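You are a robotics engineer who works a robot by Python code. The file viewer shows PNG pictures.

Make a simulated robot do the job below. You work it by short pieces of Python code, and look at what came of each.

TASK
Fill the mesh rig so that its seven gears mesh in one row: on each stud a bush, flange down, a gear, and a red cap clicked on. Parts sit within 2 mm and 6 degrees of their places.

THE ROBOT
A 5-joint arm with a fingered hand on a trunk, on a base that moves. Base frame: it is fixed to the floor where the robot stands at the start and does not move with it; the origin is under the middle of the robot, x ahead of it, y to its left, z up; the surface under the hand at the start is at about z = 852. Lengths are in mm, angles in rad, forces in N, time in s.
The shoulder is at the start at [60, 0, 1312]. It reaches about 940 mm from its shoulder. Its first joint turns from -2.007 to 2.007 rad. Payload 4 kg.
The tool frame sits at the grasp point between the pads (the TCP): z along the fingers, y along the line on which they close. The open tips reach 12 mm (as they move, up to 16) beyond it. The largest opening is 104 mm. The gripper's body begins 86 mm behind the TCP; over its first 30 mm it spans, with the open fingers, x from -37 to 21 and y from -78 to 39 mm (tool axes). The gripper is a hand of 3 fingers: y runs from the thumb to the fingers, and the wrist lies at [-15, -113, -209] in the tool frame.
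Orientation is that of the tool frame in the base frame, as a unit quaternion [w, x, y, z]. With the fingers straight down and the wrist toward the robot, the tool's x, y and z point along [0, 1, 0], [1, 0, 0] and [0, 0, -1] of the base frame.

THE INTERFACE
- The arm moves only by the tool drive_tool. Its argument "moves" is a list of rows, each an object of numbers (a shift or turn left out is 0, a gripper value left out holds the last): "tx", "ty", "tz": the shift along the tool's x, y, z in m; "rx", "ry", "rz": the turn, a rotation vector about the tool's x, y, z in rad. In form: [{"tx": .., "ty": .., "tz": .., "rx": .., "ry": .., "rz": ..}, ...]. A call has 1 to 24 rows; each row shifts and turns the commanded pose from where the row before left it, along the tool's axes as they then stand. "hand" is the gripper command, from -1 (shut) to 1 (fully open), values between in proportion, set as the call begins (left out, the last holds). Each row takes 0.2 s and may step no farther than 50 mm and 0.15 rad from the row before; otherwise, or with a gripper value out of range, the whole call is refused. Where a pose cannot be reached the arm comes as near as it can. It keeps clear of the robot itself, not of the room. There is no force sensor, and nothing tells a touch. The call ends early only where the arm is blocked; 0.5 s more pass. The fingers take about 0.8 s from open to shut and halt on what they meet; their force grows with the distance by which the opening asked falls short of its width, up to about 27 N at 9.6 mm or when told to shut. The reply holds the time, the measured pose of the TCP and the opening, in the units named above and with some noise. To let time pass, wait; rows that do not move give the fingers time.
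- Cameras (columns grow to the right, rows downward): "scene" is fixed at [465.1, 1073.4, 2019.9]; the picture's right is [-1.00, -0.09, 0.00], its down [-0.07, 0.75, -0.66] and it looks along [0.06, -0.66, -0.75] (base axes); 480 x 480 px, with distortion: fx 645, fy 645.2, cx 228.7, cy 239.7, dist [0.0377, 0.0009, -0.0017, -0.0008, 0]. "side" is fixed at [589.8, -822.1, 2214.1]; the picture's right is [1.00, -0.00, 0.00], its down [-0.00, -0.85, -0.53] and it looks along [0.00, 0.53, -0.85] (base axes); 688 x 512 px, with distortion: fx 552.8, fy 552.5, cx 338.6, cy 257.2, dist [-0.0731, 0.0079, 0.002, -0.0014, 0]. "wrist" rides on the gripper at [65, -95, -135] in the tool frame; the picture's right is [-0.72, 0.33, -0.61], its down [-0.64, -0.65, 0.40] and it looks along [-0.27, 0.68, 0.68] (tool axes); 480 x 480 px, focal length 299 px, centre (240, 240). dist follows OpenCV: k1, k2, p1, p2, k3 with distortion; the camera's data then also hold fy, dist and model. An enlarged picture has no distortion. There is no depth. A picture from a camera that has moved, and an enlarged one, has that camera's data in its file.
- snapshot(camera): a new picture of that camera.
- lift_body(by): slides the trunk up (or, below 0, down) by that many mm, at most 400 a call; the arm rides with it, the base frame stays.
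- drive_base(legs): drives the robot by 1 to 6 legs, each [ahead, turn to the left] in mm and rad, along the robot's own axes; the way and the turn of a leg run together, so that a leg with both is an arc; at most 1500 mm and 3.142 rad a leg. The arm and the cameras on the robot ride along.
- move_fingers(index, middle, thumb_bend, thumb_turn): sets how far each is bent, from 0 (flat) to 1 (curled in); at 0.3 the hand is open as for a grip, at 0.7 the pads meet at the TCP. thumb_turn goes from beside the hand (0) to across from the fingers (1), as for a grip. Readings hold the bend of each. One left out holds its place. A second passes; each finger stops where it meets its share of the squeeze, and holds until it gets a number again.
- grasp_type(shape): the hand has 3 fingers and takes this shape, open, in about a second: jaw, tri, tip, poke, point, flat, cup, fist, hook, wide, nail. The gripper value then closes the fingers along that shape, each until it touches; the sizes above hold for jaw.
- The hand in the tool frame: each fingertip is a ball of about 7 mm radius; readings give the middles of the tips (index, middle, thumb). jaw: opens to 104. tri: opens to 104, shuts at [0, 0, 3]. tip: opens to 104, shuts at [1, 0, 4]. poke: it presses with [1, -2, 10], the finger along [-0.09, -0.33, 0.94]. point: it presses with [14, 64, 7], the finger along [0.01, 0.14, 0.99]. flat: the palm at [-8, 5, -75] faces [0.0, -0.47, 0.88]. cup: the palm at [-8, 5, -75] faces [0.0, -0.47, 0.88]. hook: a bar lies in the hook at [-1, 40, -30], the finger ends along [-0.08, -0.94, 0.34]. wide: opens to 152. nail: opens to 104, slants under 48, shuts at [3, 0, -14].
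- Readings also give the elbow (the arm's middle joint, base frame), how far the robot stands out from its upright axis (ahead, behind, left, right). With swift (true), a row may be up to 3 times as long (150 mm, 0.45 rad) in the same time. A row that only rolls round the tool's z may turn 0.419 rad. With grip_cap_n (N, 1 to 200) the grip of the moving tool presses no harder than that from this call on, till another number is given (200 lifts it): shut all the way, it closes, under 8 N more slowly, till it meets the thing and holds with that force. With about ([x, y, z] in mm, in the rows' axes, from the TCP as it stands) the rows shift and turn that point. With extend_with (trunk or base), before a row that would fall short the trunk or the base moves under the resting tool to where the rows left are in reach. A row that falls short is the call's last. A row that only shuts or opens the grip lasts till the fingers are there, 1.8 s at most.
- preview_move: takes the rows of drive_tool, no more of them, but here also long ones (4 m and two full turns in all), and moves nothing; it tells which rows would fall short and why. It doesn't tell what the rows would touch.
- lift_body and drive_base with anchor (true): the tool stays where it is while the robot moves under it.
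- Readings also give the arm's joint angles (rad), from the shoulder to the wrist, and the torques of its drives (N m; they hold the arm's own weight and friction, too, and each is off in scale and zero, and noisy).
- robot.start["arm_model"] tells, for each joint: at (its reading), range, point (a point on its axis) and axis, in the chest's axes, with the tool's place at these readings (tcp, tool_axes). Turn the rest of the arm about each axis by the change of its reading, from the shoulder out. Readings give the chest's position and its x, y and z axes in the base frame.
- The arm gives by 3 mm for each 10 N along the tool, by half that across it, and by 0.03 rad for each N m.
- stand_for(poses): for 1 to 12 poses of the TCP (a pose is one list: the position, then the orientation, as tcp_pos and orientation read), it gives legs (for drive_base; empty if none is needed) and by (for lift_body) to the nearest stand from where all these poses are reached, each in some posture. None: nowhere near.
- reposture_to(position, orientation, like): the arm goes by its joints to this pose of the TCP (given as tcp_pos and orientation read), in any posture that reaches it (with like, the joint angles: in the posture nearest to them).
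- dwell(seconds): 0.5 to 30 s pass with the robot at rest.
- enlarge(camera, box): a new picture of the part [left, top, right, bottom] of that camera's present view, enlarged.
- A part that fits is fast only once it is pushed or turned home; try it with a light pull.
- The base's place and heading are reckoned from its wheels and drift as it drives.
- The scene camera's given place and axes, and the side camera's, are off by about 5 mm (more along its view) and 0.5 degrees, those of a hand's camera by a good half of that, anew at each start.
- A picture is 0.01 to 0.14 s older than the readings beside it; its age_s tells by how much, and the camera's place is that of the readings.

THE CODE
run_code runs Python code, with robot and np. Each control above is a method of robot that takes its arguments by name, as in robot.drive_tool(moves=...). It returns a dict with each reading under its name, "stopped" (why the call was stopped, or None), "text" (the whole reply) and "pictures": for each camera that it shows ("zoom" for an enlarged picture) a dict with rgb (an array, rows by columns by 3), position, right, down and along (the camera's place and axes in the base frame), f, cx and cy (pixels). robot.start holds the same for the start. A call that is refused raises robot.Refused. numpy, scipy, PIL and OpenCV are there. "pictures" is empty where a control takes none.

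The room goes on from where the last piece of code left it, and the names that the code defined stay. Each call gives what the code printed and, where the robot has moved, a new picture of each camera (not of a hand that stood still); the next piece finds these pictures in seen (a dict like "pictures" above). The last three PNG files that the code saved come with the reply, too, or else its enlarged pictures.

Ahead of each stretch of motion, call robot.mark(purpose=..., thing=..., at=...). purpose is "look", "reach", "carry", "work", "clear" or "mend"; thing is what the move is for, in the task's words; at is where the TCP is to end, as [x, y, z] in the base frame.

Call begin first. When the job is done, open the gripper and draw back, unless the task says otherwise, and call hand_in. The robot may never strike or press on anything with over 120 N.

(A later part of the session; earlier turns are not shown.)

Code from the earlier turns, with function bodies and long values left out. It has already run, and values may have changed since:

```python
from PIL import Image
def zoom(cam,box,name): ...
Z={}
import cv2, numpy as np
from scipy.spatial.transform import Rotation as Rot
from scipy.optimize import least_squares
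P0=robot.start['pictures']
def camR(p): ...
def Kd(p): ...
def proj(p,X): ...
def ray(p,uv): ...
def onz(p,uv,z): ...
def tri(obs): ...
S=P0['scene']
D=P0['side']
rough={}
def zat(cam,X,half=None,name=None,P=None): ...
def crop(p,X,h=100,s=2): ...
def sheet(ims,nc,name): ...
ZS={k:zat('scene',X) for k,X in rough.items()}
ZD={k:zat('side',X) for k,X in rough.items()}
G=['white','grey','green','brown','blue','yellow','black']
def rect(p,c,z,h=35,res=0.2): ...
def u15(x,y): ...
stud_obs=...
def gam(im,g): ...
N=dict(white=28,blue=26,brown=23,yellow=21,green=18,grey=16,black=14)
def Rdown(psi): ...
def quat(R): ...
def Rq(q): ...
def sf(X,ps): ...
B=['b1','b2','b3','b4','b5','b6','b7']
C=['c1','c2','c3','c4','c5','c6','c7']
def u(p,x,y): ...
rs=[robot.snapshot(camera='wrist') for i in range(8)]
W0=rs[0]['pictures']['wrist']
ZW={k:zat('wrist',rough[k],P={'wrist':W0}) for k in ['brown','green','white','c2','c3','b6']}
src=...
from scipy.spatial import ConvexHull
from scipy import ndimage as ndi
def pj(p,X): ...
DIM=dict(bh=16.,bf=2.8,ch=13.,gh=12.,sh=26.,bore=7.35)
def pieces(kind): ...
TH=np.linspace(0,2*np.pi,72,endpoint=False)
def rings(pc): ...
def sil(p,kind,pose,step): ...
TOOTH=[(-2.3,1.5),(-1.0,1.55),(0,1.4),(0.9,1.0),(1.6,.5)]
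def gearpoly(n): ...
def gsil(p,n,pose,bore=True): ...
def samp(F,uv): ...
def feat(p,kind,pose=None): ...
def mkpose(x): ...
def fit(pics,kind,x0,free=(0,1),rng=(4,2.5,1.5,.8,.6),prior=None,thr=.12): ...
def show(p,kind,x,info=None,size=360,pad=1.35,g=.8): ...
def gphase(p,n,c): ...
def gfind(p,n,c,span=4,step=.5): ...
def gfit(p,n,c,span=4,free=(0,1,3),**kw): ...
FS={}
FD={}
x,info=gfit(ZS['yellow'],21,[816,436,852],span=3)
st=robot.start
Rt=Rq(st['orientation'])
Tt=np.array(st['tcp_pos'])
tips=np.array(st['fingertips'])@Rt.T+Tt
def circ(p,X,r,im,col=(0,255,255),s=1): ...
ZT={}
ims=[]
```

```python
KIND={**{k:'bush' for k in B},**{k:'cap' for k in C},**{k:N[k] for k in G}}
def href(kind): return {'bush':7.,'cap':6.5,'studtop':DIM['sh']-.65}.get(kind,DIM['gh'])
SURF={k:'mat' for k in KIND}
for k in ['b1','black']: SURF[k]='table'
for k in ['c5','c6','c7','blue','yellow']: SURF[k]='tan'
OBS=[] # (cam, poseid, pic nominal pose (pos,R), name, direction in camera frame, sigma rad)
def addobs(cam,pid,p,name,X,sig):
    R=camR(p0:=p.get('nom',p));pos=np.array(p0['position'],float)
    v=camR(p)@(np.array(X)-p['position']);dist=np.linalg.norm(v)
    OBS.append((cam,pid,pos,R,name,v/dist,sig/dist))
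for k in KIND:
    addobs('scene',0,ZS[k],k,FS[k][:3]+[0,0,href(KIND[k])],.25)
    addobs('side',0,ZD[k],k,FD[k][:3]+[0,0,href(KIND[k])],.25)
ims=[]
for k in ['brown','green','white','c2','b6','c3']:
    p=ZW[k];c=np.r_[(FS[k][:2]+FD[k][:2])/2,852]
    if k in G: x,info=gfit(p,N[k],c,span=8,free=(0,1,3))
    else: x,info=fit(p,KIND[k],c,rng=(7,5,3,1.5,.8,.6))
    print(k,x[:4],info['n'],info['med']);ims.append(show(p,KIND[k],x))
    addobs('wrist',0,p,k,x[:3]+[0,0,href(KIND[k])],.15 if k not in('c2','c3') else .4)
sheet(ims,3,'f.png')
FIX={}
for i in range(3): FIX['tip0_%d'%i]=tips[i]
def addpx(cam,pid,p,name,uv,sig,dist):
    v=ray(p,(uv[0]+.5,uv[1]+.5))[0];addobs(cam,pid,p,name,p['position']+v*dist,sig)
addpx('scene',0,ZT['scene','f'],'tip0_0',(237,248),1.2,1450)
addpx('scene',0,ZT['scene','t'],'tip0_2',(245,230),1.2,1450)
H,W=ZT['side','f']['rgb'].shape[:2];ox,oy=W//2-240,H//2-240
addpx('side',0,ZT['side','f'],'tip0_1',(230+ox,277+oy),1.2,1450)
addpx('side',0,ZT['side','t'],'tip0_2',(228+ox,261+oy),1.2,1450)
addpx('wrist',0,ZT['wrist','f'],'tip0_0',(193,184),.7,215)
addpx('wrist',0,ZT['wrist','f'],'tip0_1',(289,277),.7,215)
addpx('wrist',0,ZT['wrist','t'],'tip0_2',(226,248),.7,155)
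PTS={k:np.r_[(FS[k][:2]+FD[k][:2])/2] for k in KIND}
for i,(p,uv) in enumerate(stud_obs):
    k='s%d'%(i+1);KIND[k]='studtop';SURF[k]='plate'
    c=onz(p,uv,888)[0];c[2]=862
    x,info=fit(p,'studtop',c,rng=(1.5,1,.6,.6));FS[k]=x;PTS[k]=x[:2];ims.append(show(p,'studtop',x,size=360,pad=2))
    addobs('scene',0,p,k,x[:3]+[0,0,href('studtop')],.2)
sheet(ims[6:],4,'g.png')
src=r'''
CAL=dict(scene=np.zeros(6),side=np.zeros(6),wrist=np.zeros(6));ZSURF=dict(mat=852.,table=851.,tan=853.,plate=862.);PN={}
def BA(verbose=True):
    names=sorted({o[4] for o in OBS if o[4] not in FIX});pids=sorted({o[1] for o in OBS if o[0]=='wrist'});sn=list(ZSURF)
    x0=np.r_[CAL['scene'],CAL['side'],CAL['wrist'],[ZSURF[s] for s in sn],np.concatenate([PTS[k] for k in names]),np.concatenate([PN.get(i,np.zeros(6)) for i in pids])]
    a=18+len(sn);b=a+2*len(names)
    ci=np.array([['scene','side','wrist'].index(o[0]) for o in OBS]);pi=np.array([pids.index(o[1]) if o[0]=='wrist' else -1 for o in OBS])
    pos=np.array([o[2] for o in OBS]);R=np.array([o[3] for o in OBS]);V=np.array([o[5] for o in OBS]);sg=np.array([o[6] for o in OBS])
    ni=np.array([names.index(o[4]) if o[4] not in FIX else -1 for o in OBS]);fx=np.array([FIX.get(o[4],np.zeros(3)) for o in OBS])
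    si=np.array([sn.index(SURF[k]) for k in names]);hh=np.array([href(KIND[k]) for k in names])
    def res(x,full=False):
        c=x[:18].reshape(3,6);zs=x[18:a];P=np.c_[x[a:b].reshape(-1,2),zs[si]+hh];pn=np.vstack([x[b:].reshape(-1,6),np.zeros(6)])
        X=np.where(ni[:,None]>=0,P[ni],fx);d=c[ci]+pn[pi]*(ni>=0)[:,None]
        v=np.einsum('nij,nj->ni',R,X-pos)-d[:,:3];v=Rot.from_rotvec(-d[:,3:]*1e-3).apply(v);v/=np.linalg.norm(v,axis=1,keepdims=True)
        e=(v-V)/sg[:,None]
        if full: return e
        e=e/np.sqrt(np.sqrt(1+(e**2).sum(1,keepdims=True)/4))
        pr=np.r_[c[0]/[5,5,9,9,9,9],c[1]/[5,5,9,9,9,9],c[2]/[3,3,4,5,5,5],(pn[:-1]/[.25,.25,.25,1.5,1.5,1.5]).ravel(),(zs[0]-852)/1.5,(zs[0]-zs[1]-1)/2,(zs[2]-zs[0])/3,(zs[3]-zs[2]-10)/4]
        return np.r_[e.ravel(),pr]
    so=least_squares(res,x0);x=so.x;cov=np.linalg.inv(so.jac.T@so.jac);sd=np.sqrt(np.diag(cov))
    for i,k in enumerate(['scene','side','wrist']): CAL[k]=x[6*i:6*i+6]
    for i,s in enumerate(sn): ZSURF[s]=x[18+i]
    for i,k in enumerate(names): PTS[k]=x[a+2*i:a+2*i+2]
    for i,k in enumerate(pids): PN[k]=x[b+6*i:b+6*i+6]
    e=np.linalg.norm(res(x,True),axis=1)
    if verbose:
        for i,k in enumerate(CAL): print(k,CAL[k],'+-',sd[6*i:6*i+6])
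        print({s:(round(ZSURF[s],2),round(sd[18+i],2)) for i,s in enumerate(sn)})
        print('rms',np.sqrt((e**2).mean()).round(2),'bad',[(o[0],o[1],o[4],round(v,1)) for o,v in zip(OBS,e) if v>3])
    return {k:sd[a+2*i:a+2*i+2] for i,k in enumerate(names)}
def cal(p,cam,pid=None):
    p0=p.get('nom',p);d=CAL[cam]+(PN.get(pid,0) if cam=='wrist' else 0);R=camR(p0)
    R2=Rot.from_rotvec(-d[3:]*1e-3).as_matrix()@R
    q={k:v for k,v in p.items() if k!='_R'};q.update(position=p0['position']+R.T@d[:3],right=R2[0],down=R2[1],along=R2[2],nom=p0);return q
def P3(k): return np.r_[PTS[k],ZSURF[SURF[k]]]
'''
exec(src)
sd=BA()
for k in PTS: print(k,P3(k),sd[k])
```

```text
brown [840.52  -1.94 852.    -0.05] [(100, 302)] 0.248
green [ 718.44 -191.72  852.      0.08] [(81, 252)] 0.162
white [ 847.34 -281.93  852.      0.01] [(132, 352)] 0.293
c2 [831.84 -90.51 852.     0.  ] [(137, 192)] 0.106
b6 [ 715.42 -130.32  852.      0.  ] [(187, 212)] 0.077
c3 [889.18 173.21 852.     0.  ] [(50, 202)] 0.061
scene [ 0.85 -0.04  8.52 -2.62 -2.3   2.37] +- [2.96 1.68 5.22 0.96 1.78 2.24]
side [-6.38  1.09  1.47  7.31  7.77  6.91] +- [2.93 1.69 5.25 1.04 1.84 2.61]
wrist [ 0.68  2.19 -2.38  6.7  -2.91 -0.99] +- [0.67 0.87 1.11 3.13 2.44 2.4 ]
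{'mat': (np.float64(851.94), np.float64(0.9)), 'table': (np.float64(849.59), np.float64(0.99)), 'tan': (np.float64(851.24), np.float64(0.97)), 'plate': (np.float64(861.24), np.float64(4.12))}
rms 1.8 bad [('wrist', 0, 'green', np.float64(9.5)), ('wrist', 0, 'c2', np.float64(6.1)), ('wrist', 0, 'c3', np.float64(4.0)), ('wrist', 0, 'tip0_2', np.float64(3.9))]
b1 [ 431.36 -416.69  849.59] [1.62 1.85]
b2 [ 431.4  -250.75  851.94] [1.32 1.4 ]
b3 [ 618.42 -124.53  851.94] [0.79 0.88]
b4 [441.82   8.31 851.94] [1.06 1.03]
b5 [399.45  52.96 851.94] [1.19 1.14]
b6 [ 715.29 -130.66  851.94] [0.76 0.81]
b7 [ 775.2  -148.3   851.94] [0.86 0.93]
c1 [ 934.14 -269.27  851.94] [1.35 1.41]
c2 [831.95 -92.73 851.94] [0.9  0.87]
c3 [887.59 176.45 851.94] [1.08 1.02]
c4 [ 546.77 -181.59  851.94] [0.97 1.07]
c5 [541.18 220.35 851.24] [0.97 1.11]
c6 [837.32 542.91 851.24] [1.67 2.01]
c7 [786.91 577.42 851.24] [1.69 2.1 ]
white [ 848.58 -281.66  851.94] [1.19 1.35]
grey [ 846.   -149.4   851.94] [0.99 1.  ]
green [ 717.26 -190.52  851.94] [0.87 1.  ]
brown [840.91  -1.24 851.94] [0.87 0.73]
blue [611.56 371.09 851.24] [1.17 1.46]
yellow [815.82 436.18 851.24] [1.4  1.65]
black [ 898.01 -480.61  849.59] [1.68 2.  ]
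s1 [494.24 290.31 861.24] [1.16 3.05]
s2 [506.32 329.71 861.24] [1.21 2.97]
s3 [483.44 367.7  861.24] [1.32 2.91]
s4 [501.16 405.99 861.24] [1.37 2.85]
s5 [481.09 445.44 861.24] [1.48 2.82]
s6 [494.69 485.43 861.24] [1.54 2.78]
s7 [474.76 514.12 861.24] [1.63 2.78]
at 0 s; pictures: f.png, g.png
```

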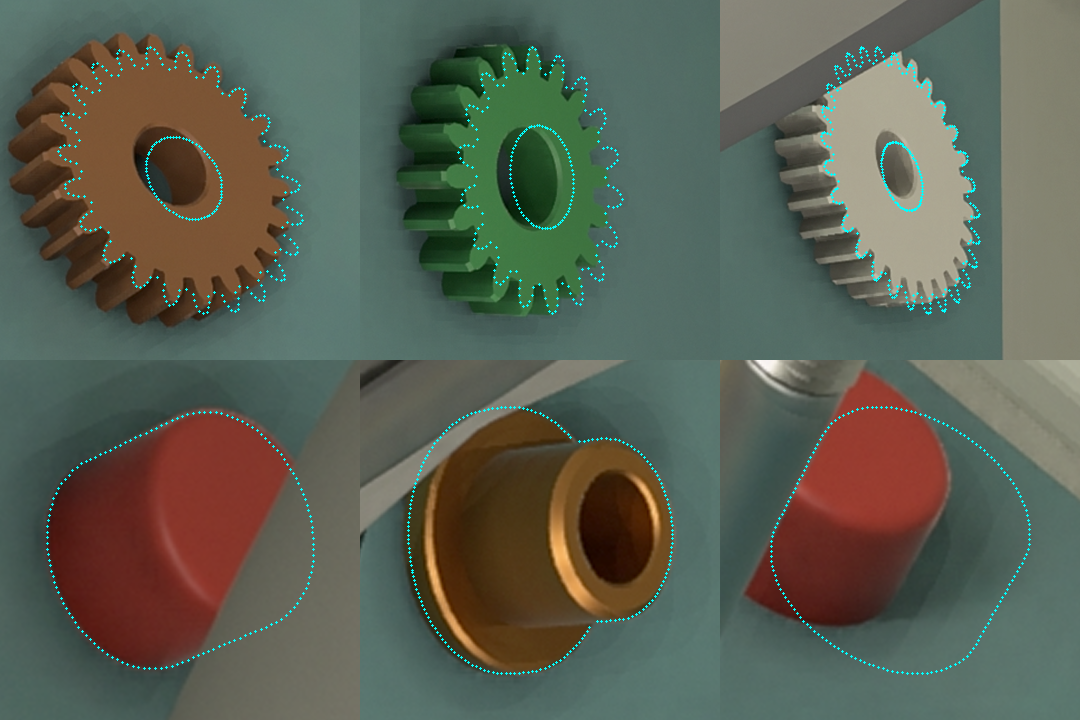

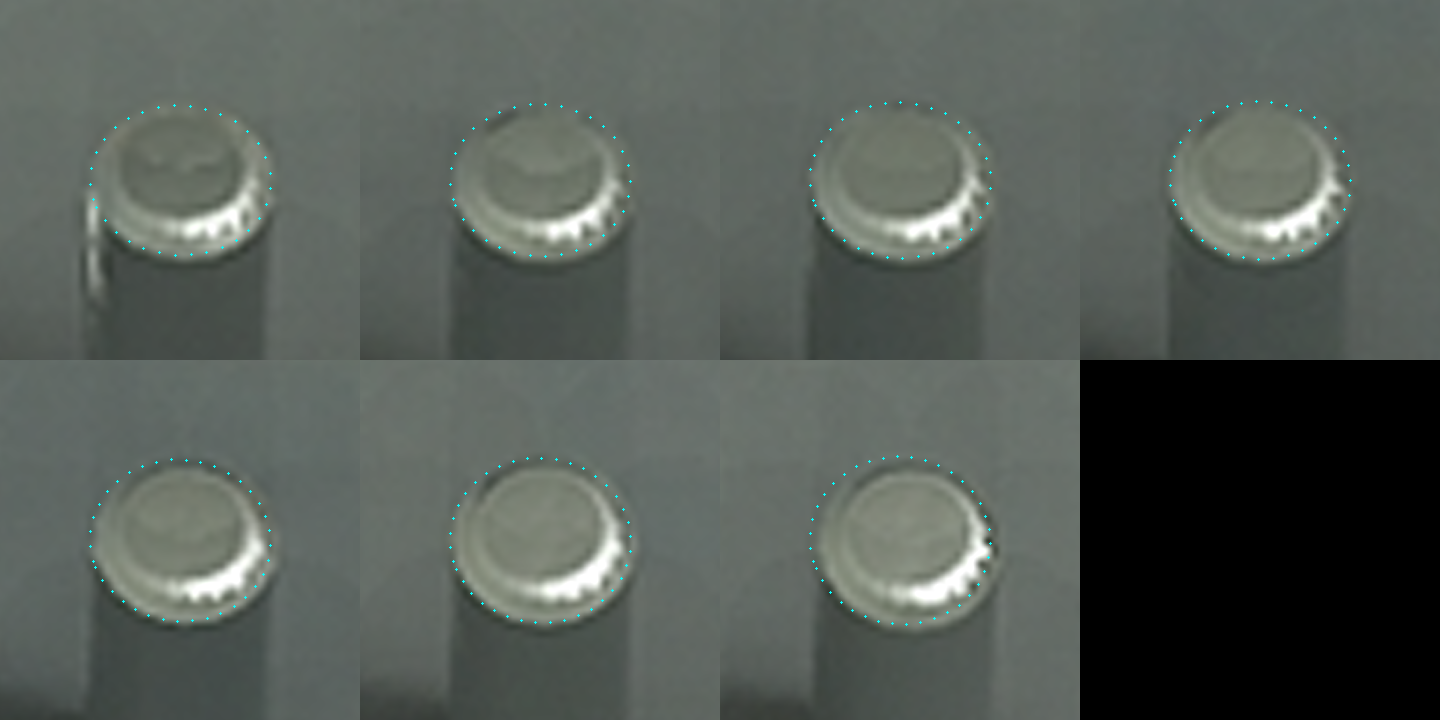

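```python
OBS[:]=[o for o in OBS if not(o[0]=='wrist' and o[4] not in FIX and o[4]!='b6')]
BA(False)
ims=[]
for k in ['brown','green','white','c2','c3']:
    p=cal(ZW[k],'wrist',0);c=P3(k)
    if k in G: x,info=gfit(p,N[k],c,span=5,free=(0,1,3))
    else: x,info=fit(p,KIND[k],c,rng=(2.5,1.5,.8,.6))
    print(k,x[:4],x[:3]-c,info['n'],info['med']);ims.append(show(p,KIND[k],x))
    addobs('wrist',0,p,k,x[:3]+[0,0,href(KIND[k])],.15 if k not in('c2','c3') else .4)
sheet(ims,3,'f.png')
sd=BA()
def topview(p,z,x0,x1,y0,y1,res):
    xs=np.arange(x0,x1,res);ys=np.arange(y1,y0,-res);XX,YY=np.meshgrid(xs,ys)
    X=np.c_[XX.ravel(),YY.ravel(),np.full(XX.size,z)];uv=pj(p,X)
    im=cv2.remap(p['rgb'],uv[:,0].reshape(XX.shape).astype('f'),uv[:,1].reshape(XX.shape).astype('f'),cv2.INTER_CUBIC)
    return im
def grid(im,x0,y1,res,step=50):
    im=im.copy();H,W=im.shape[:2]
    for x in np.arange(np.ceil(x0/step)*step,x0+W*res,step):
        i=int((x-x0)/res);im[::3,i]=255;cv2.putText(im,str(int(x)),(i+2,12),0,.4,(255,255,0),1)
    for y in np.arange(np.floor(y1/step)*step,y1-H*res,-step):
        j=int((y1-y)/res);im[j,::3]=255;cv2.putText(im,str(int(y)),(2,j-2),0,.4,(255,255,0),1)
    return im
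pa=cal(zoom('side',[250,240,400,410],'t.png'),'side');pb=cal(zoom('side',[340,200,490,400],'t.png'),'side')
a=topview(pa,864,350,650,-450,100,.55);b=topview(pb,864,650,980,-450,100,.55)
Image.fromarray(grid(np.hstack([a,b]),350,100,.55)).save('t.png')
```

```text
brown [839.88  -0.29 852.24   0.09] [-1.51  0.87  0.  ] [(294, 302)] 0.106
green [ 717.38 -189.85  852.24   -0.09] [-0.25  1.01  0.  ] [(239, 252)] 0.13
white [ 849.03 -280.14  852.24   -0.1 ] [-0.87  1.72  0.  ] [(277, 352)] 0.131
c2 [831.33 -91.66 852.24   0.  ] [-1.15  1.12  0.  ] [(136, 192)] 0.104
c3 [885.06 177.35 852.24   0.  ] [-2.22 -0.13  0.  ] [(110, 203)] 0.131
scene [ 4.93 -0.41  5.84 -2.54 -4.6  -1.25] +- [2.91 1.65 5.04 0.94 1.76 2.2 ]
side [-4.74  1.43 -1.54  7.28  6.51  2.7 ] +- [2.89 1.67 5.07 1.02 1.82 2.57]
wrist [-0.42  0.93  1.91  0.21  3.51 -0.86] +- [0.59 0.77 0.94 2.92 2.29 2.29]
{'mat': (np.float64(852.06), np.float64(0.89)), 'table': (np.float64(849.79), np.float64(0.97)), 'tan': (np.float64(851.3), np.float64(0.96)), 'plate': (np.float64(861.3), np.float64(4.11))}
rms 0.75 bad []
at 0 s; pictures: f.png, t.png
```

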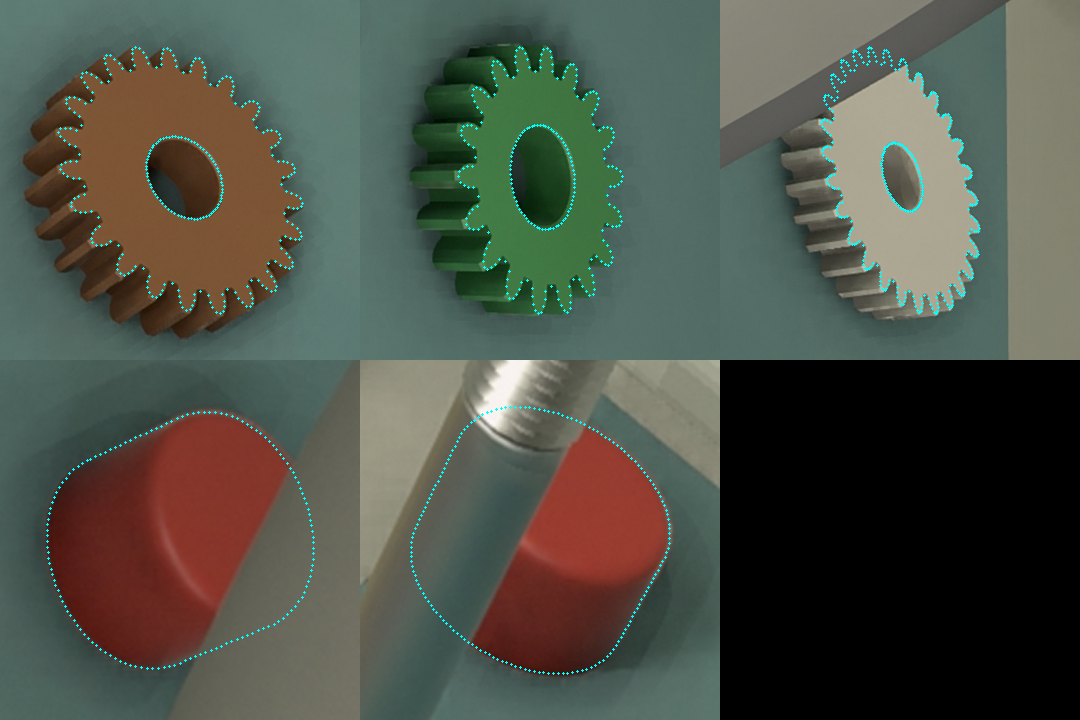

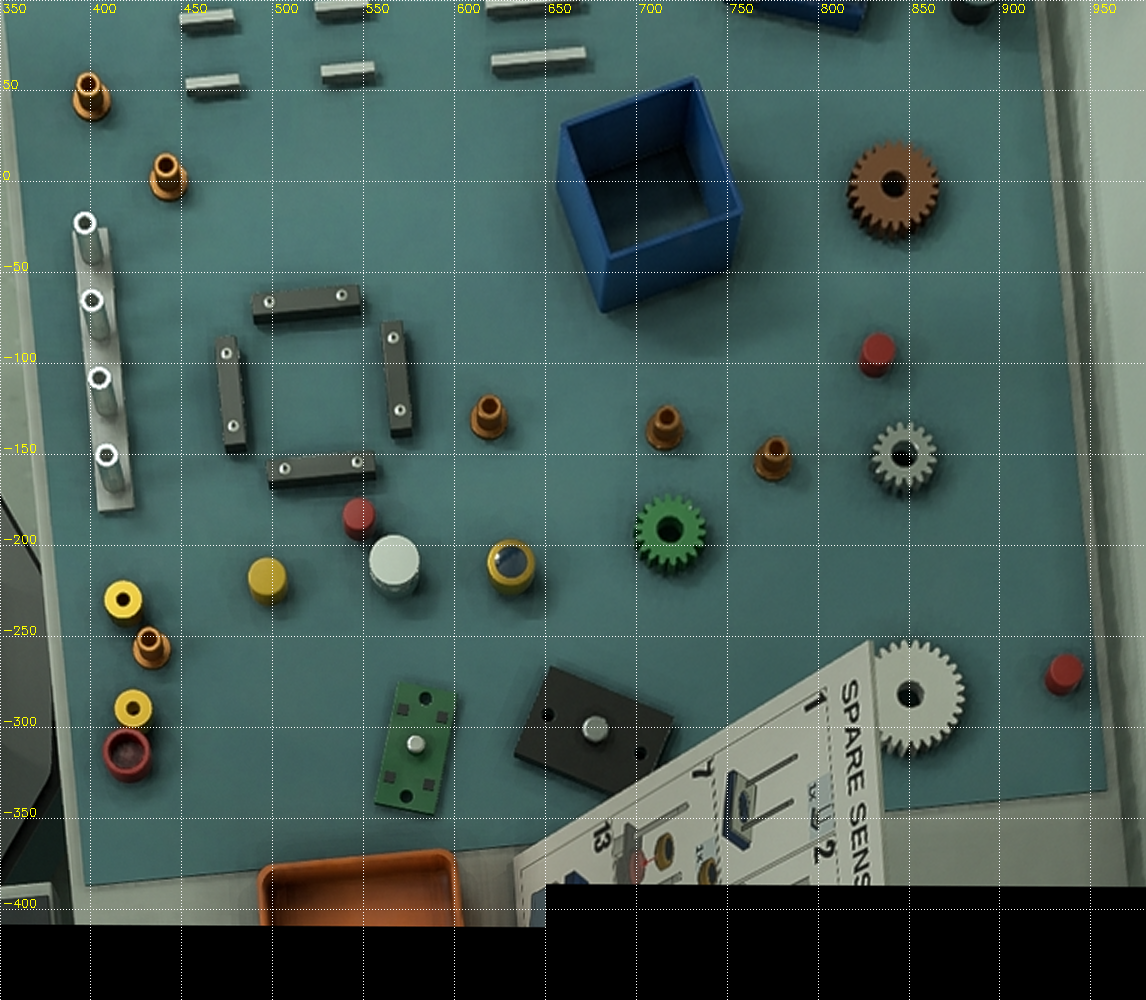

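```python
Z['w1']=zoom('side',[330,0,490,160],'w1.png')
Z['w2']=zoom('scene',[70,0,230,160],'w2.png')
Z['w3']=zoom('side',[375,190,465,257],'w3.png')
```

```text
at 0 s; pictures: w1.png, w2.png, w3.png
```

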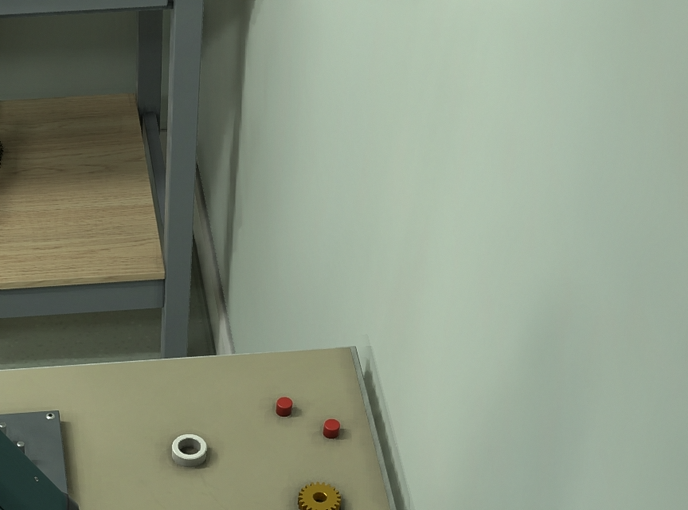

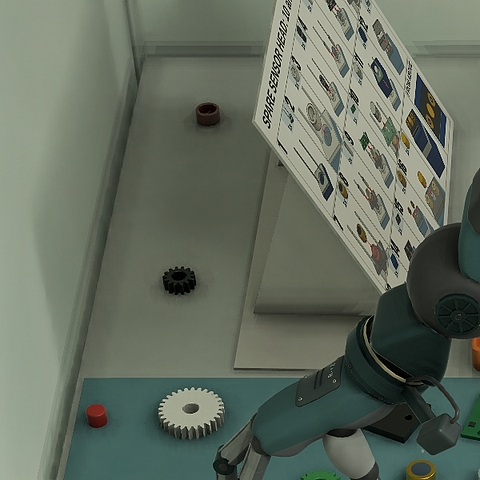

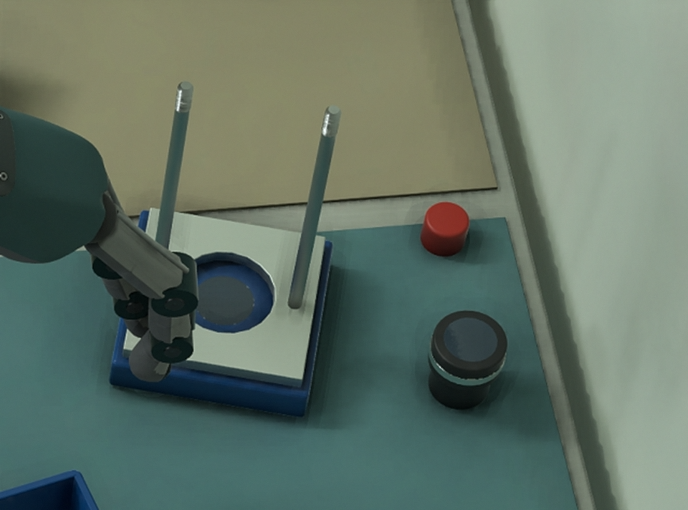

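```python
cS=lambda p:cal(p,'scene');cD=lambda p:cal(p,'side')
w1,w2,w3=cD(Z['w1']),cS(Z['w2']),cD(Z['w3'])
print('floor line',onz(w1,[(216,352),(196,232)],0))
for z in (60,80,100): print('skirt top',z,onz(w1,[(234,352),(197,160)],z))
print('table back edge',onz(w1,[(355,347),(396,505)],850),onz(w3,[(468,0),(590,505)],850),onz(w2,[(145,58),(58,478)],850))
print('shadow edge',onz(w3,[(487,0),(612,505)],850))
c2p=cS(Z['c2']);m2=cS(Z['m2'])
print('post1',tri([(w3,(185,86)),(c2p,(206,85))]),'post2',tri([(w3,(333,110)),(c2p,(135,68))]))
print('lens',tri([(w3,(469,338)),(c2p,(81,140))]))
s4=cD(Z['s4']);c4=cS(Z['c4'])
ct=tri([(s4,(331,18)),(w2,(253,123))]);print('card top near',ct)
print('card top far',onz(s4,[(412,508)],ct[0][2]),'bottom near',onz(s4,[(114,150)],858))
print('base plate',onz(w2,[(235,364),(270,160)],856),'wedge',onz(w2,[(255,312),(380,315)],856))
# wall corner (vertical line) from the scene camera
print('corner dirs',onz(w2,[(143,57),(124,2)],850),onz(w2,[(143,57),(124,2)],950))
b2s,b3d=cS(Z['b2']),cD(Z['b3'])
print('box',tri([(m2,(305,296)),(cD(Z['s2']),(226,287))]))
print('lid',onz(c2p,[(333,248),(422,288),(368,362),(276,323)],880))
print('tube',tri([(cS(Z['m1']),(394,356)),(cD(Z['s1']),(168,196))]))
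print('white lens',tri([(cS(Z['m1']),(164,181)),(cD(Z['s1']),(421,450))]),'knob',tri([(cS(Z['m1']),(372,179)),(cD(Z['s1']),(181,482))]),'bar',tri([(cS(Z['m1']),(188,243)),(cD(Z['s1']),(389,370))]))
print('chest front plate',tri([(b2s,(369,253)),(b3d,(291,128))]),tri([(b2s,(383,293)),(b3d,(293,120))]))
```

```text
floor line [[ 791.08 1610.17    0.  ]
 [ 764.   1952.59    0.  ]]
skirt top 60 [[ 818.42 1544.16   60.  ]
 [ 767.89 2096.45   60.  ]]
skirt top 80 [[ 816.26 1522.17   80.  ]
 [ 766.19 2069.34   80.  ]]
skirt top 100 [[ 814.09 1500.19  100.  ]
 [ 764.49 2042.23  100.  ]]
table back edge [[873.79 683.9  850.  ]
 [898.18 437.78 850.  ]] [[910.52 303.88 850.  ]
 [932.17  50.62 850.  ]] [[1021.54 -895.9   850.  ]
 [ 955.   -192.14  850.  ]]
shadow edge [[918.55 303.86 850.  ]
 [940.74  50.59 850.  ]]
post1 (array([765.84, 142.21, 996.06]), [np.float64(0.46811171262453516), np.float64(0.4681117126245405)]) post2 (array([820.06, 130.55, 996.41]), [np.float64(0.21672883406620602), np.float64(0.21672883406605198)])
lens (array([885.19, 106.48, 883.52]), [np.float64(0.38739243399204887), np.float64(0.3873924339919844)])
card top near (array([ 783.01, -358.34, 1113.37]), [np.float64(0.21440622325294864), np.float64(0.2144062232531155)])
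card top far [[ 802.57 -681.52 1113.37]] bottom near [[ 632.93 -369.57  858.  ]]
base plate [[ 823.43 -357.51  856.  ]
 [ 845.5  -697.    856.  ]] wedge [[ 817.89 -437.78  856.  ]
 [ 696.63 -443.85  856.  ]]
corner dirs [[ 1024.24  -897.8    850.  ]
 [ 1071.37 -1015.92   850.  ]] [[ 975.89 -729.11  950.  ]
 [1018.98 -837.09  950.  ]]
box (array([752.29, -38.79, 904.36]), [np.float64(0.2943959924028786), np.float64(0.2943959924027655)])
lid [[673.64 192.04 880.  ]
 [603.1  223.02 880.  ]
 [633.41 291.66 880.  ]
 [704.3  263.86 880.  ]]
tube (array([399.23, -34.93, 883.9 ]), [np.float64(0.026754592424580278), np.float64(0.02675459242455115)])
white lens (array([ 566.62, -210.58,  867.71]), [np.float64(0.014764631987429696), np.float64(0.014764631987344765)]) knob (array([ 417.72, -229.99,  864.24]), [np.float64(0.3332277997793697), np.float64(0.3332277997793647)]) bar (array([ 545.26, -152.66,  863.06]), [np.float64(0.5692168906105078), np.float64(0.5692168906106387)])
chest front plate (array([ 154.43,  105.  , 1164.19]), [np.float64(0.9471036777085508), np.float64(0.9471036777085363)]) (array([ 145.86,  135.58, 1148.89]), [np.float64(3.4589749349962844), np.float64(3.4589749349963173)])
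at 0 s; pictures: none, as the robot has not moved
```

```python
src=r'''
AM=robot.start['arm_model'];JI=[0,1,3,5,6]
def FK(q,chest=None):
    """q: 7 angles -> tcp pos,R in the chest frame, and the joint points"""
    R=np.eye(3);t=np.zeros(3);pts=[]
    for i in JI:
        a=np.array(AM['axis'][i]);a/=np.linalg.norm(a);p=np.array(AM['point'][i]);pts.append(R@p+t)
        Ri=Rot.from_rotvec(a*(q[i]-AM['at'][i])).as_matrix();t=t+R@(p-Ri@p);R=R@Ri
    return R@np.array(AM['tcp'])+t,R@np.array(AM['tool_axes']).T,pts
ST=dict(robot.start);LOG=[]
def upd(r):
    for k,v in r.items():
        if k not in('pictures','text'): ST[k]=v
    LOG.append({k:v for k,v in r.items() if k not in('pictures','text')});return r
def cur(): return np.array(ST['tcp_pos'],float),Rq(ST['orientation'])
def shoulder():
    return np.array(ST['chest position'])+np.array(ST['chest axes']).T@[59.9,-.1,0]
LAT=15.2
def psi_at(X,sh=None):
    sh=shoulder() if sh is None else sh;d=np.array(X[:2])-sh[:2];return np.arctan2(d[1],d[0])-np.arcsin(LAT/np.hypot(*d))
def Rat(X,tilt=0.,sh=None):
    """fingers down; tilt>0 points them outward"""
    return Rdown(psi_at(X,sh))@Rot.from_rotvec([-tilt,0,0]).as_matrix()
def tcp_for(X,off,tilt=0.,sh=None):
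    """TCP such that the tool point off lies at X"""
    T=np.array(X,float)
    for i in range(6): T=np.array(X,float)-Rat(T,tilt,sh)@np.array(off,float)
    return T
def tilt_of(R): return np.arctan2(R[2,1],-R[2,2])
def smooth_path(W,rad=30.):
    W=[np.array(w,float) for w in W];out=[W[0]]
    for a,b,c in zip(W,W[1:],W[2:]):
        l1=np.linalg.norm((b-a)[:3]);l2=np.linalg.norm((c-b)[:3]);r=min(rad,l1*.5,l2*.5)
        p=b+(a-b)*r/max(l1,1e-6);q=b+(c-b)*r/max(l2,1e-6)
        out+=[(1-s)**2*p+2*s*(1-s)*b+s*s*q for s in np.linspace(0,1,9)]
    return np.array(out+[W[-1]])
def plan(W,v=45.,v0=12.,v1=6.,acc=14.,rad=30.,start=None):
    """W: waypoints x,y,z[,tilt]; returns rows and poses"""
    T0,R0=start or cur();tl=tilt_of(R0);WW=[np.r_[T0,tl]]
    for w in W:
        if len(w)>3: tl=w[3]
        WW.append(np.r_[w[:3],tl])
    Pth=smooth_path(WW,rad)
    s=np.r_[0,np.cumsum(np.linalg.norm(np.diff(Pth*[1,1,1,330],axis=0),axis=1))]
    sd=np.linspace(0,s[-1],400);D=np.array([np.interp(sd,s,Pth[:,k]) for k in range(4)]).T
    ps=np.unwrap([psi_at(x) for x in D]);ds=np.maximum(np.diff(sd),np.hypot(np.diff(ps),np.diff(D[:,3]))*330);sd=np.r_[0,np.cumsum(ds)];L=sd[-1]
    vv=np.minimum(v,np.minimum(np.sqrt(v0**2+2*acc*sd),np.sqrt(v1**2+1.4*acc*(L-sd))))
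    tt=np.r_[0,np.cumsum(ds/(.5*(vv[1:]+vv[:-1])))];n=max(1,int(np.ceil(tt[-1])))
    Q=np.array([np.interp(np.linspace(0,tt[-1],n+1)[1:],tt,D[:,k]) for k in range(4)]).T
    rows=[];T,R=T0,R0;poses=[]
    for q in Q:
        R2=Rat(q[:3],q[3]);dt=R.T@(q[:3]-T)/1000;dr=Rot.from_matrix(R.T@R2).as_rotvec()
        rows.append(dict(zip(('tx','ty','tz','rx','ry','rz'),map(float,np.r_[dt,dr]))));T,R=q[:3],R2;poses.append((T,R))
    return rows,poses
def hv(w): return float(np.clip(2*w/104.-1,-1,1))
def brief():
    T,R=cur();print('t',ST['time_s'],'tcp',T,'tilt',np.degrees([tilt_of(R),np.arcsin(R[2,0])]).round(2),'psi',np.degrees(np.arctan2(R[1,1],R[0,1])).round(2),'w',ST['width'],'tips',ST['fingertips'],'chest',ST['chest position'],'stopped',ST['stopped'])
'''
exec(src)
T,R,pts=FK(ST['joint angles']);print(T+ST['chest position'],cur()[0],np.degrees(psi_at(cur()[0])))
print(Rat([700,0,900],.2)[:,2])
for k in PTS: print(k,P3(k))
OFFB=np.array([-2.3,1.3,0])
Tg=tcp_for(P3('b6')+[0,0,16],OFFB)
rows,poses=plan([Tg+[0,0,70],Tg+[0,0,35]])
print(len(rows));r=robot.preview_move(moves=rows);print(r)
```

```text
[ 682.95   16.93 1018.98] [ 683.4   17.  1018.6] 0.1836031009620907
[ 0.2  -0.   -0.98]
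b1 [ 432.67 -418.73  849.79]
b2 [ 432.   -252.53  852.06]
b3 [ 618.81 -125.17  852.06]
b4 [441.34   7.03 852.06]
b5 [398.71  51.55 852.06]
b6 [ 716.02 -131.54  852.06]
b7 [ 775.97 -148.22  852.06]
c1 [ 935.71 -268.67  852.06]
c2 [832.56 -92.37 852.06]
c3 [887.1  177.78 852.06]
c4 [ 547.28 -182.68  852.06]
c5 [539.97 219.94 851.3 ]
c6 [835.27 544.55 851.3 ]
c7 [784.61 578.88 851.3 ]
white [ 850.09 -281.42  852.06]
grey [ 846.9  -148.99  852.06]
green [ 717.83 -190.33  852.06]
brown [841.31  -0.63 852.06]
blue [609.83 371.32 851.3 ]
yellow [814.18 437.53 851.3 ]
black [ 900.4  -480.56  849.79]
s1 [492.68 289.83 861.3 ]
s2 [504.62 329.36 861.3 ]
s3 [481.53 367.33 861.3 ]
s4 [499.12 405.78 861.3 ]
s5 [478.84 445.22 861.3 ]
s6 [492.3  485.35 861.3 ]
s7 [472.21 514.01 861.3 ]
8
{'stopped': None, 'text': 'every row is in reach\nfingertips at the last pose, as now bent (base frame): [[773.0, -136.0, 901.0], [770.0, -153.0, 900.0], [658.0, -117.0, 902.0]]', 'every row is in reach': '', 'fingertips at the last pose, as now bent (base frame)': [[773.0, -136.0, 901.0], [770.0, -153.0, 900.0], [658.0, -117.0, 902.0]], 'pictures': {}}
at 0 s; pictures: scene, wrist, side
```

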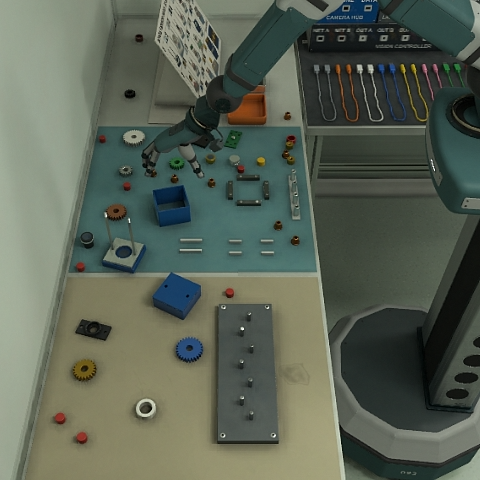

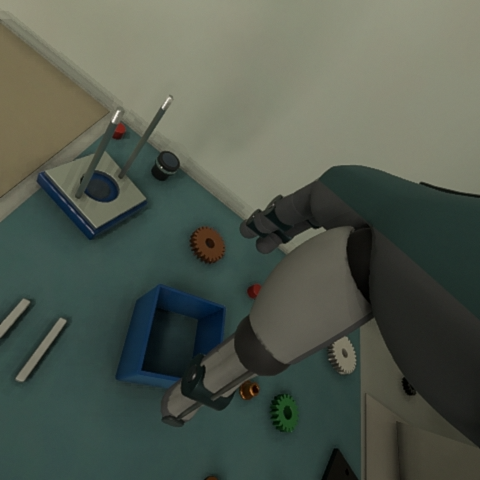

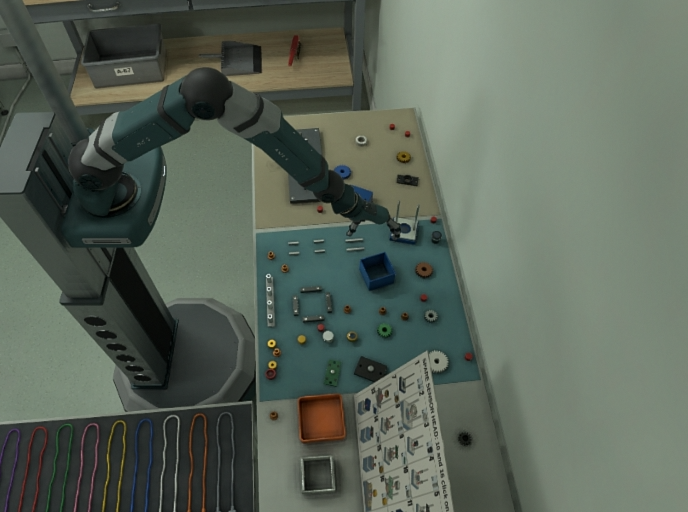

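```python
src=r'''
CMD=[None]
def run(rows,poses,**kw):
    for i in range(0,len(rows),24):
        r=upd(robot.drive_tool(moves=rows[i:i+24],**(kw if i==0 else {})))
        if r['stopped']: print('STOPPED',r['stopped']);CMD[0]=None;return r
    CMD[0]=poses[-1];return r
def go(W,hand=None,cap=None,fromcmd=False,**kw):
    rows,poses=plan(W,start=CMD[0] if fromcmd else None,**kw);a={}
    if hand is not None: a['hand']=hv(hand)
    if cap is not None: a['grip_cap_n']=cap
    r=run(rows,poses,**a);print(len(rows),'rows; err',cur()[0]-poses[-1][0],np.degrees(Rot.from_matrix(poses[-1][1].T@cur()[1]).as_rotvec()));return r
def mark(purpose,thing,at): robot.mark(purpose=purpose,thing=thing,at=[round(float(v),1) for v in at[:3]])
'''
exec(src)
mark('reach','bush',Tg)
r=go([Tg+[0,0,70],Tg+[0,0,30]],hand=28)
brief();print(r['text'])
```

```text
8 rows; err [-0.95 -1.18  3.34] [ 0.07 -0.09 -0.07]
t 2.1 tcp [ 714.3 -130.2  901.4] tilt [-0.07 -0.09] psi -12.34 w 25.5 tips [[6.3, 21.2, 3.9], [-10.9, 21.7, 2.6], [0.4, -22.0, 4.4]] chest [-0.6, -0.2, 1311.5] stopped None
time_s: 2.1
tcp_pos: [714.3, -130.2, 901.4]
orientation: [0.0, 0.779, 0.627, -0.001]
width: 25.5
shape: jaw
bend: [0.59, 0.6, 0.61, 1.0]
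fingertips: [[6.3, 21.2, 3.9], [-10.9, 21.7, 2.6], [0.4, -22.0, 4.4]]
joint angles: [0.218, 1.232, 0.0, 1.34, 0.0, -0.075, -0.002]
joint torques: [-0.53, -22.48, 1.34, -4.62, 0.07, -0.87, -0.17]
elbow: [383.8, -70.5, 1390.6]
joints allow a turn about the tool's z of: [0.0, 0.0]
trunk travel left (down, up): [-825.0, 165.0]
robot x, y, heading: [0.3, 2.9, -0.001]
stands out: [773.0, 286.0, 326.0, 326.0]
chest position: [-0.6, -0.2, 1311.5]
chest axes: [[1.0, 0.0, -0.0001], [0.0, 1.0, 0.0], [0.0001, 0.0, 1.0]]
at 2 s; pictures: scene, wrist, side
```

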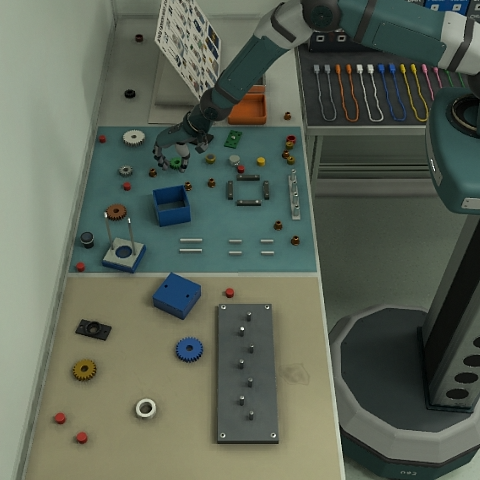

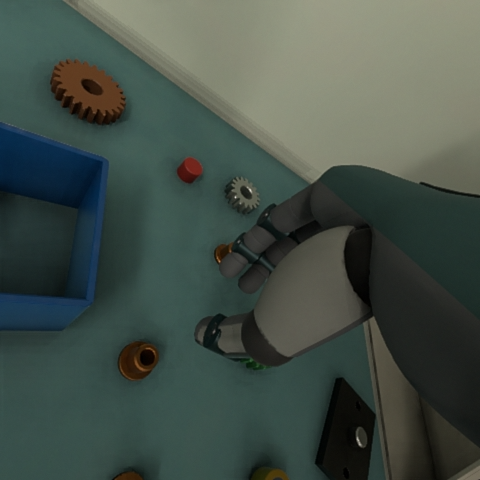

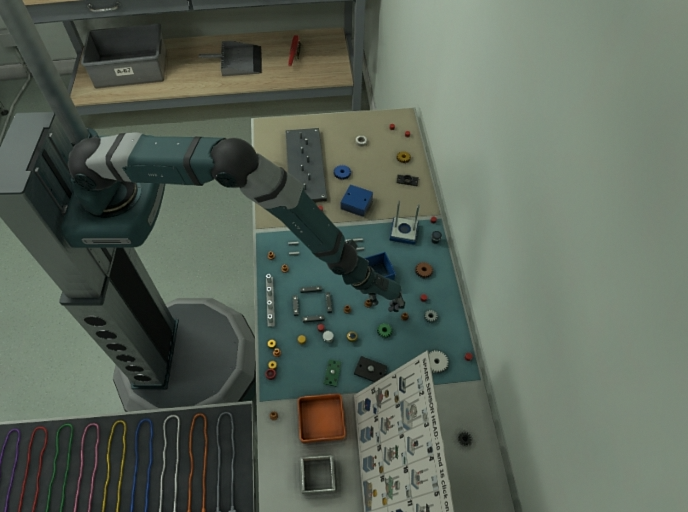

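```python
np.set_printoptions(precision=3,suppress=True,linewidth=170)
def mount(p,T,R): return R.T@(p['position']-T), camR(p)@R
print(mount(W0,Tt,Rt))
print(mount(r['pictures']['wrist'],*cur()) if 'wrist' in r['pictures'] else r['pictures'].keys())
print(mount(seen['wrist'],*cur()))
W1=robot.snapshot(camera='wrist')['pictures']['wrist'];print(mount(W1,*cur()))
T,R,pts=FK(ST['joint angles']);print(T+ST['chest position'])
np.set_printoptions(precision=2,suppress=True,linewidth=170)
src=r'''
def wz(X,half=40,W=None):
    W=W or robot.snapshot(camera='wrist')['pictures']['wrist']
    return zat('wrist',X,half=half,P={'wrist':W})
def wsize(W,X,rad):
    z=(np.array(X)-W['position'])@W['along'];return float(np.clip(W['f']*rad/z*1.25,40,160))
def look(names,pid,add=True,span=2.5,rng=(2.5,1.5,.8,.6),name='f.png'):
    W=robot.snapshot(camera='wrist')['pictures']['wrist'];ims=[];out={}
    for k in names:
        c=P3(k);kind=KIND[k];rad=kind+6 if not isinstance(kind,str) else 17
        X=c+[0,0,href(kind)];p=cal(wz(X,wsize(W,X,rad),W),'wrist',pid)
        x,info=(fit(p,kind,c,rng=rng) if isinstance(kind,str) else gfit(p,kind,c,span=span))
        print(k,x[:3],np.degrees(x[3]).round(1),'d',x[:2]-c[:2],info['n'],info['med']);ims.append(show(p,kind,x));out[k]=(p,x,info)
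        if add and info['n'][0][0]>.55*info['n'][0][1]: addobs('wrist',pid,p,k,x[:3]+[0,0,href(kind)],.15)
    sheet(ims,min(4,len(ims)),name);return out
'''
exec(src)
o=look(['b6','brown','c2','grey'],1)
ZRD=zat('side',P3('s4')+[0,0,20]);Image.fromarray(ZRD['rgb']).resize((1376,1020),Image.BICUBIC).save('g.png')
a=zat('scene',cur()[0]+[0,0,30]);b=zat('side',cur()[0]+[0,0,30]);c=wz(cur()[0],60)
sheet([Image.fromarray(gam(q['rgb'],.7)).crop((q['rgb'].shape[1]//2-240,0,q['rgb'].shape[1]//2+240,480)) for q in(a,b,c)],3,'t.png')
```

```text
(array([  64.319,  -94.609, -136.019]), array([[-0.718,  0.325, -0.616],
       [-0.641, -0.653,  0.403],
       [-0.271,  0.684,  0.677]]))
dict_keys([])
(array([  63.746,  -93.39 , -133.782]), array([[-0.721,  0.325, -0.612],
       [-0.639, -0.654,  0.405],
       [-0.269,  0.683,  0.679]]))
(array([  63.844,  -93.411, -133.683]), array([[-0.721,  0.325, -0.613],
       [-0.639, -0.654,  0.405],
       [-0.269,  0.683,  0.679]]))
[ 715.257 -130.103  901.216]
b6 [ 714.82 -133.91  852.06] 0.0 d [-1.2  -2.36] [(14, 205)] 0.072
brown [839.56  -1.08 852.06] 5.2 d [-1.76 -0.45] [(285, 302)] 0.12
c2 [830.96 -91.78 852.06] 0.0 d [-1.6  0.6] [(195, 195)] 0.136
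grey [ 844.9  -147.76  852.06] 9.9 d [-2.    1.23] [(226, 232)] 0.117
at 3 s; pictures: f.png, g.png, t.png
```

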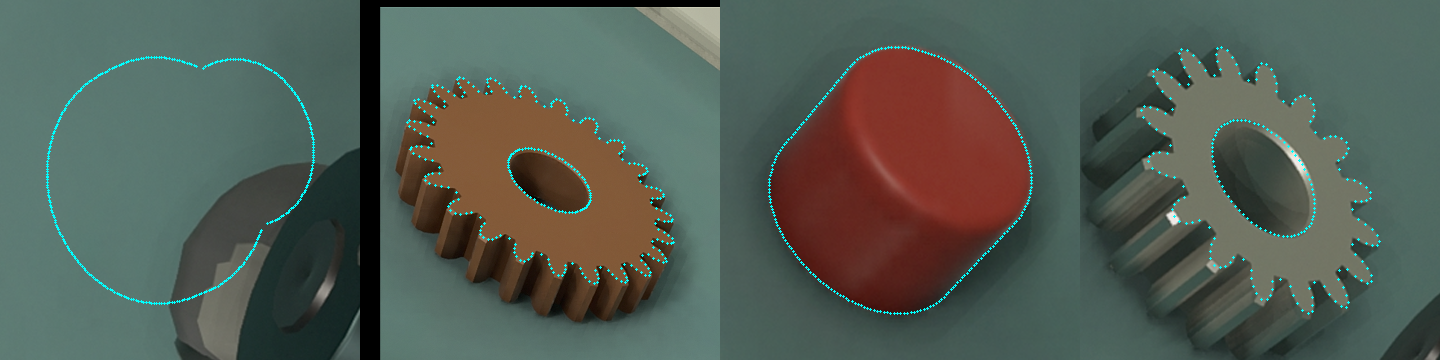

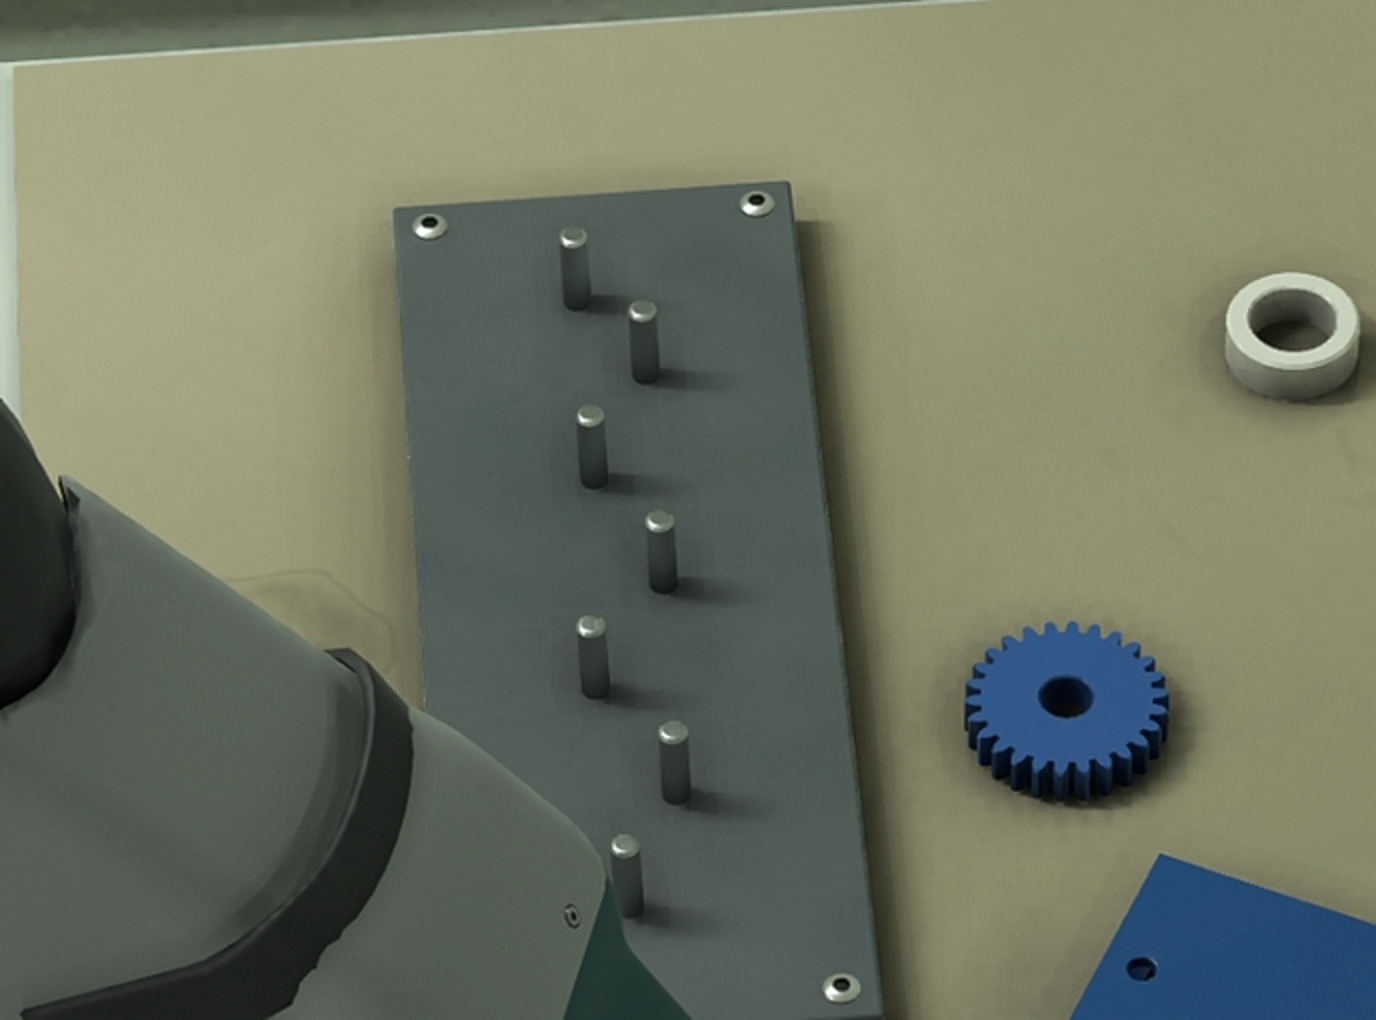

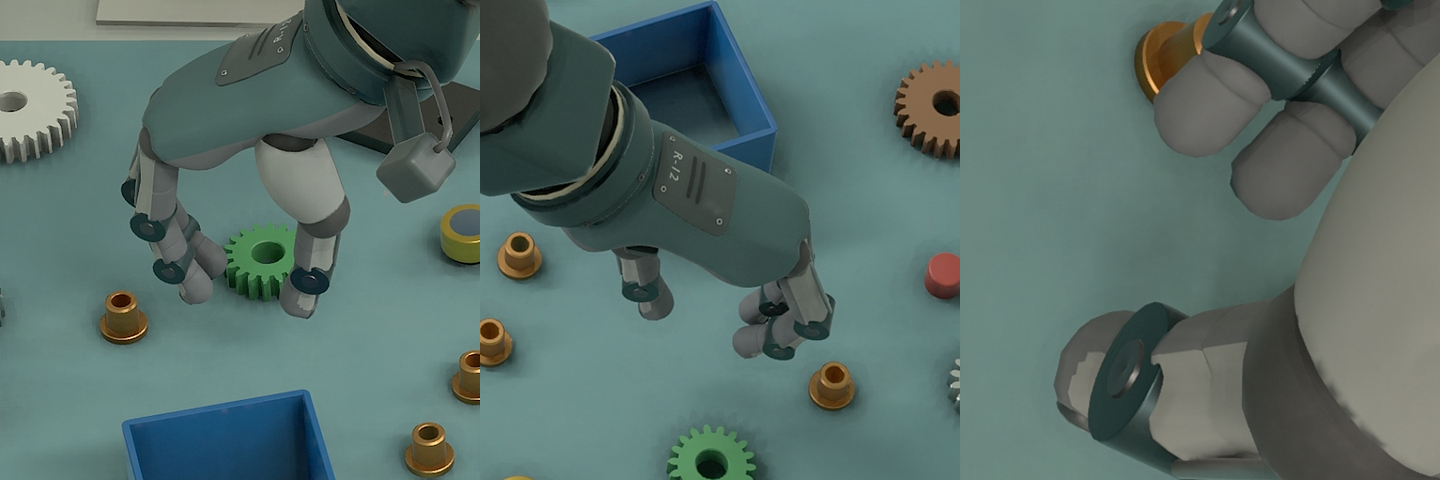

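```python
def diffim(a,b):
    d=np.abs(cv2.GaussianBlur(a.astype('f'),(0,0),1)-cv2.GaussianBlur(b.astype('f'),(0,0),1)).max(2);return np.clip(d*5,0,255).astype('uint8')
Image.fromarray(np.hstack([cv2.resize(diffim(S['rgb'],seen['scene']['rgb']),(700,700)),cv2.resize(diffim(D['rgb'],seen['side']['rgb'])[60:,230:530],(465,700))])).save('g.png')
Xn,e=tri([(cS(seen['scene']),(188.5,185.5)),(cD(seen['side']),(369.5,303.5))]) if False else (onz(cS(zat('scene',[682,-105,860])),(240,240),860)[0],0)
ps=cS(zat('scene',[682,-105,860]));pd=cD(zat('side',[682,-105,860]))
Wn=robot.snapshot(camera='wrist')['pictures']['wrist']
c=onz(cal(Wn,'wrist'),(138,360),859)[0];c[2]=852.06;print(c)
pw=cal(wz(c+[0,0,7],45),'wrist',1);ims=[];fb={}
for cam,p in(('scene',ps),('side',pd),('wrist',pw)):
    x,info=fit(p,'bush',c);print(cam,x[:3],info['n'],info['med']);ims.append(show(p,'bush',x));fb[cam]=(p,x)
sheet(ims,3,'f.png')
```

```text
[ 677.51 -105.76  852.06]
Traceback (most recent call last):
  File "code23", line 11, in <module>
    x,info=fit(p,'bush',c);print(cam,x[:3],info['n'],info['med']);ims.append(show(p,'bush',x));fb[cam]=(p,x)
           ~~~^^^^^^^^^^^^
ValueError: need at least one array to concatenate
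at 3 s; pictures: g.png
```

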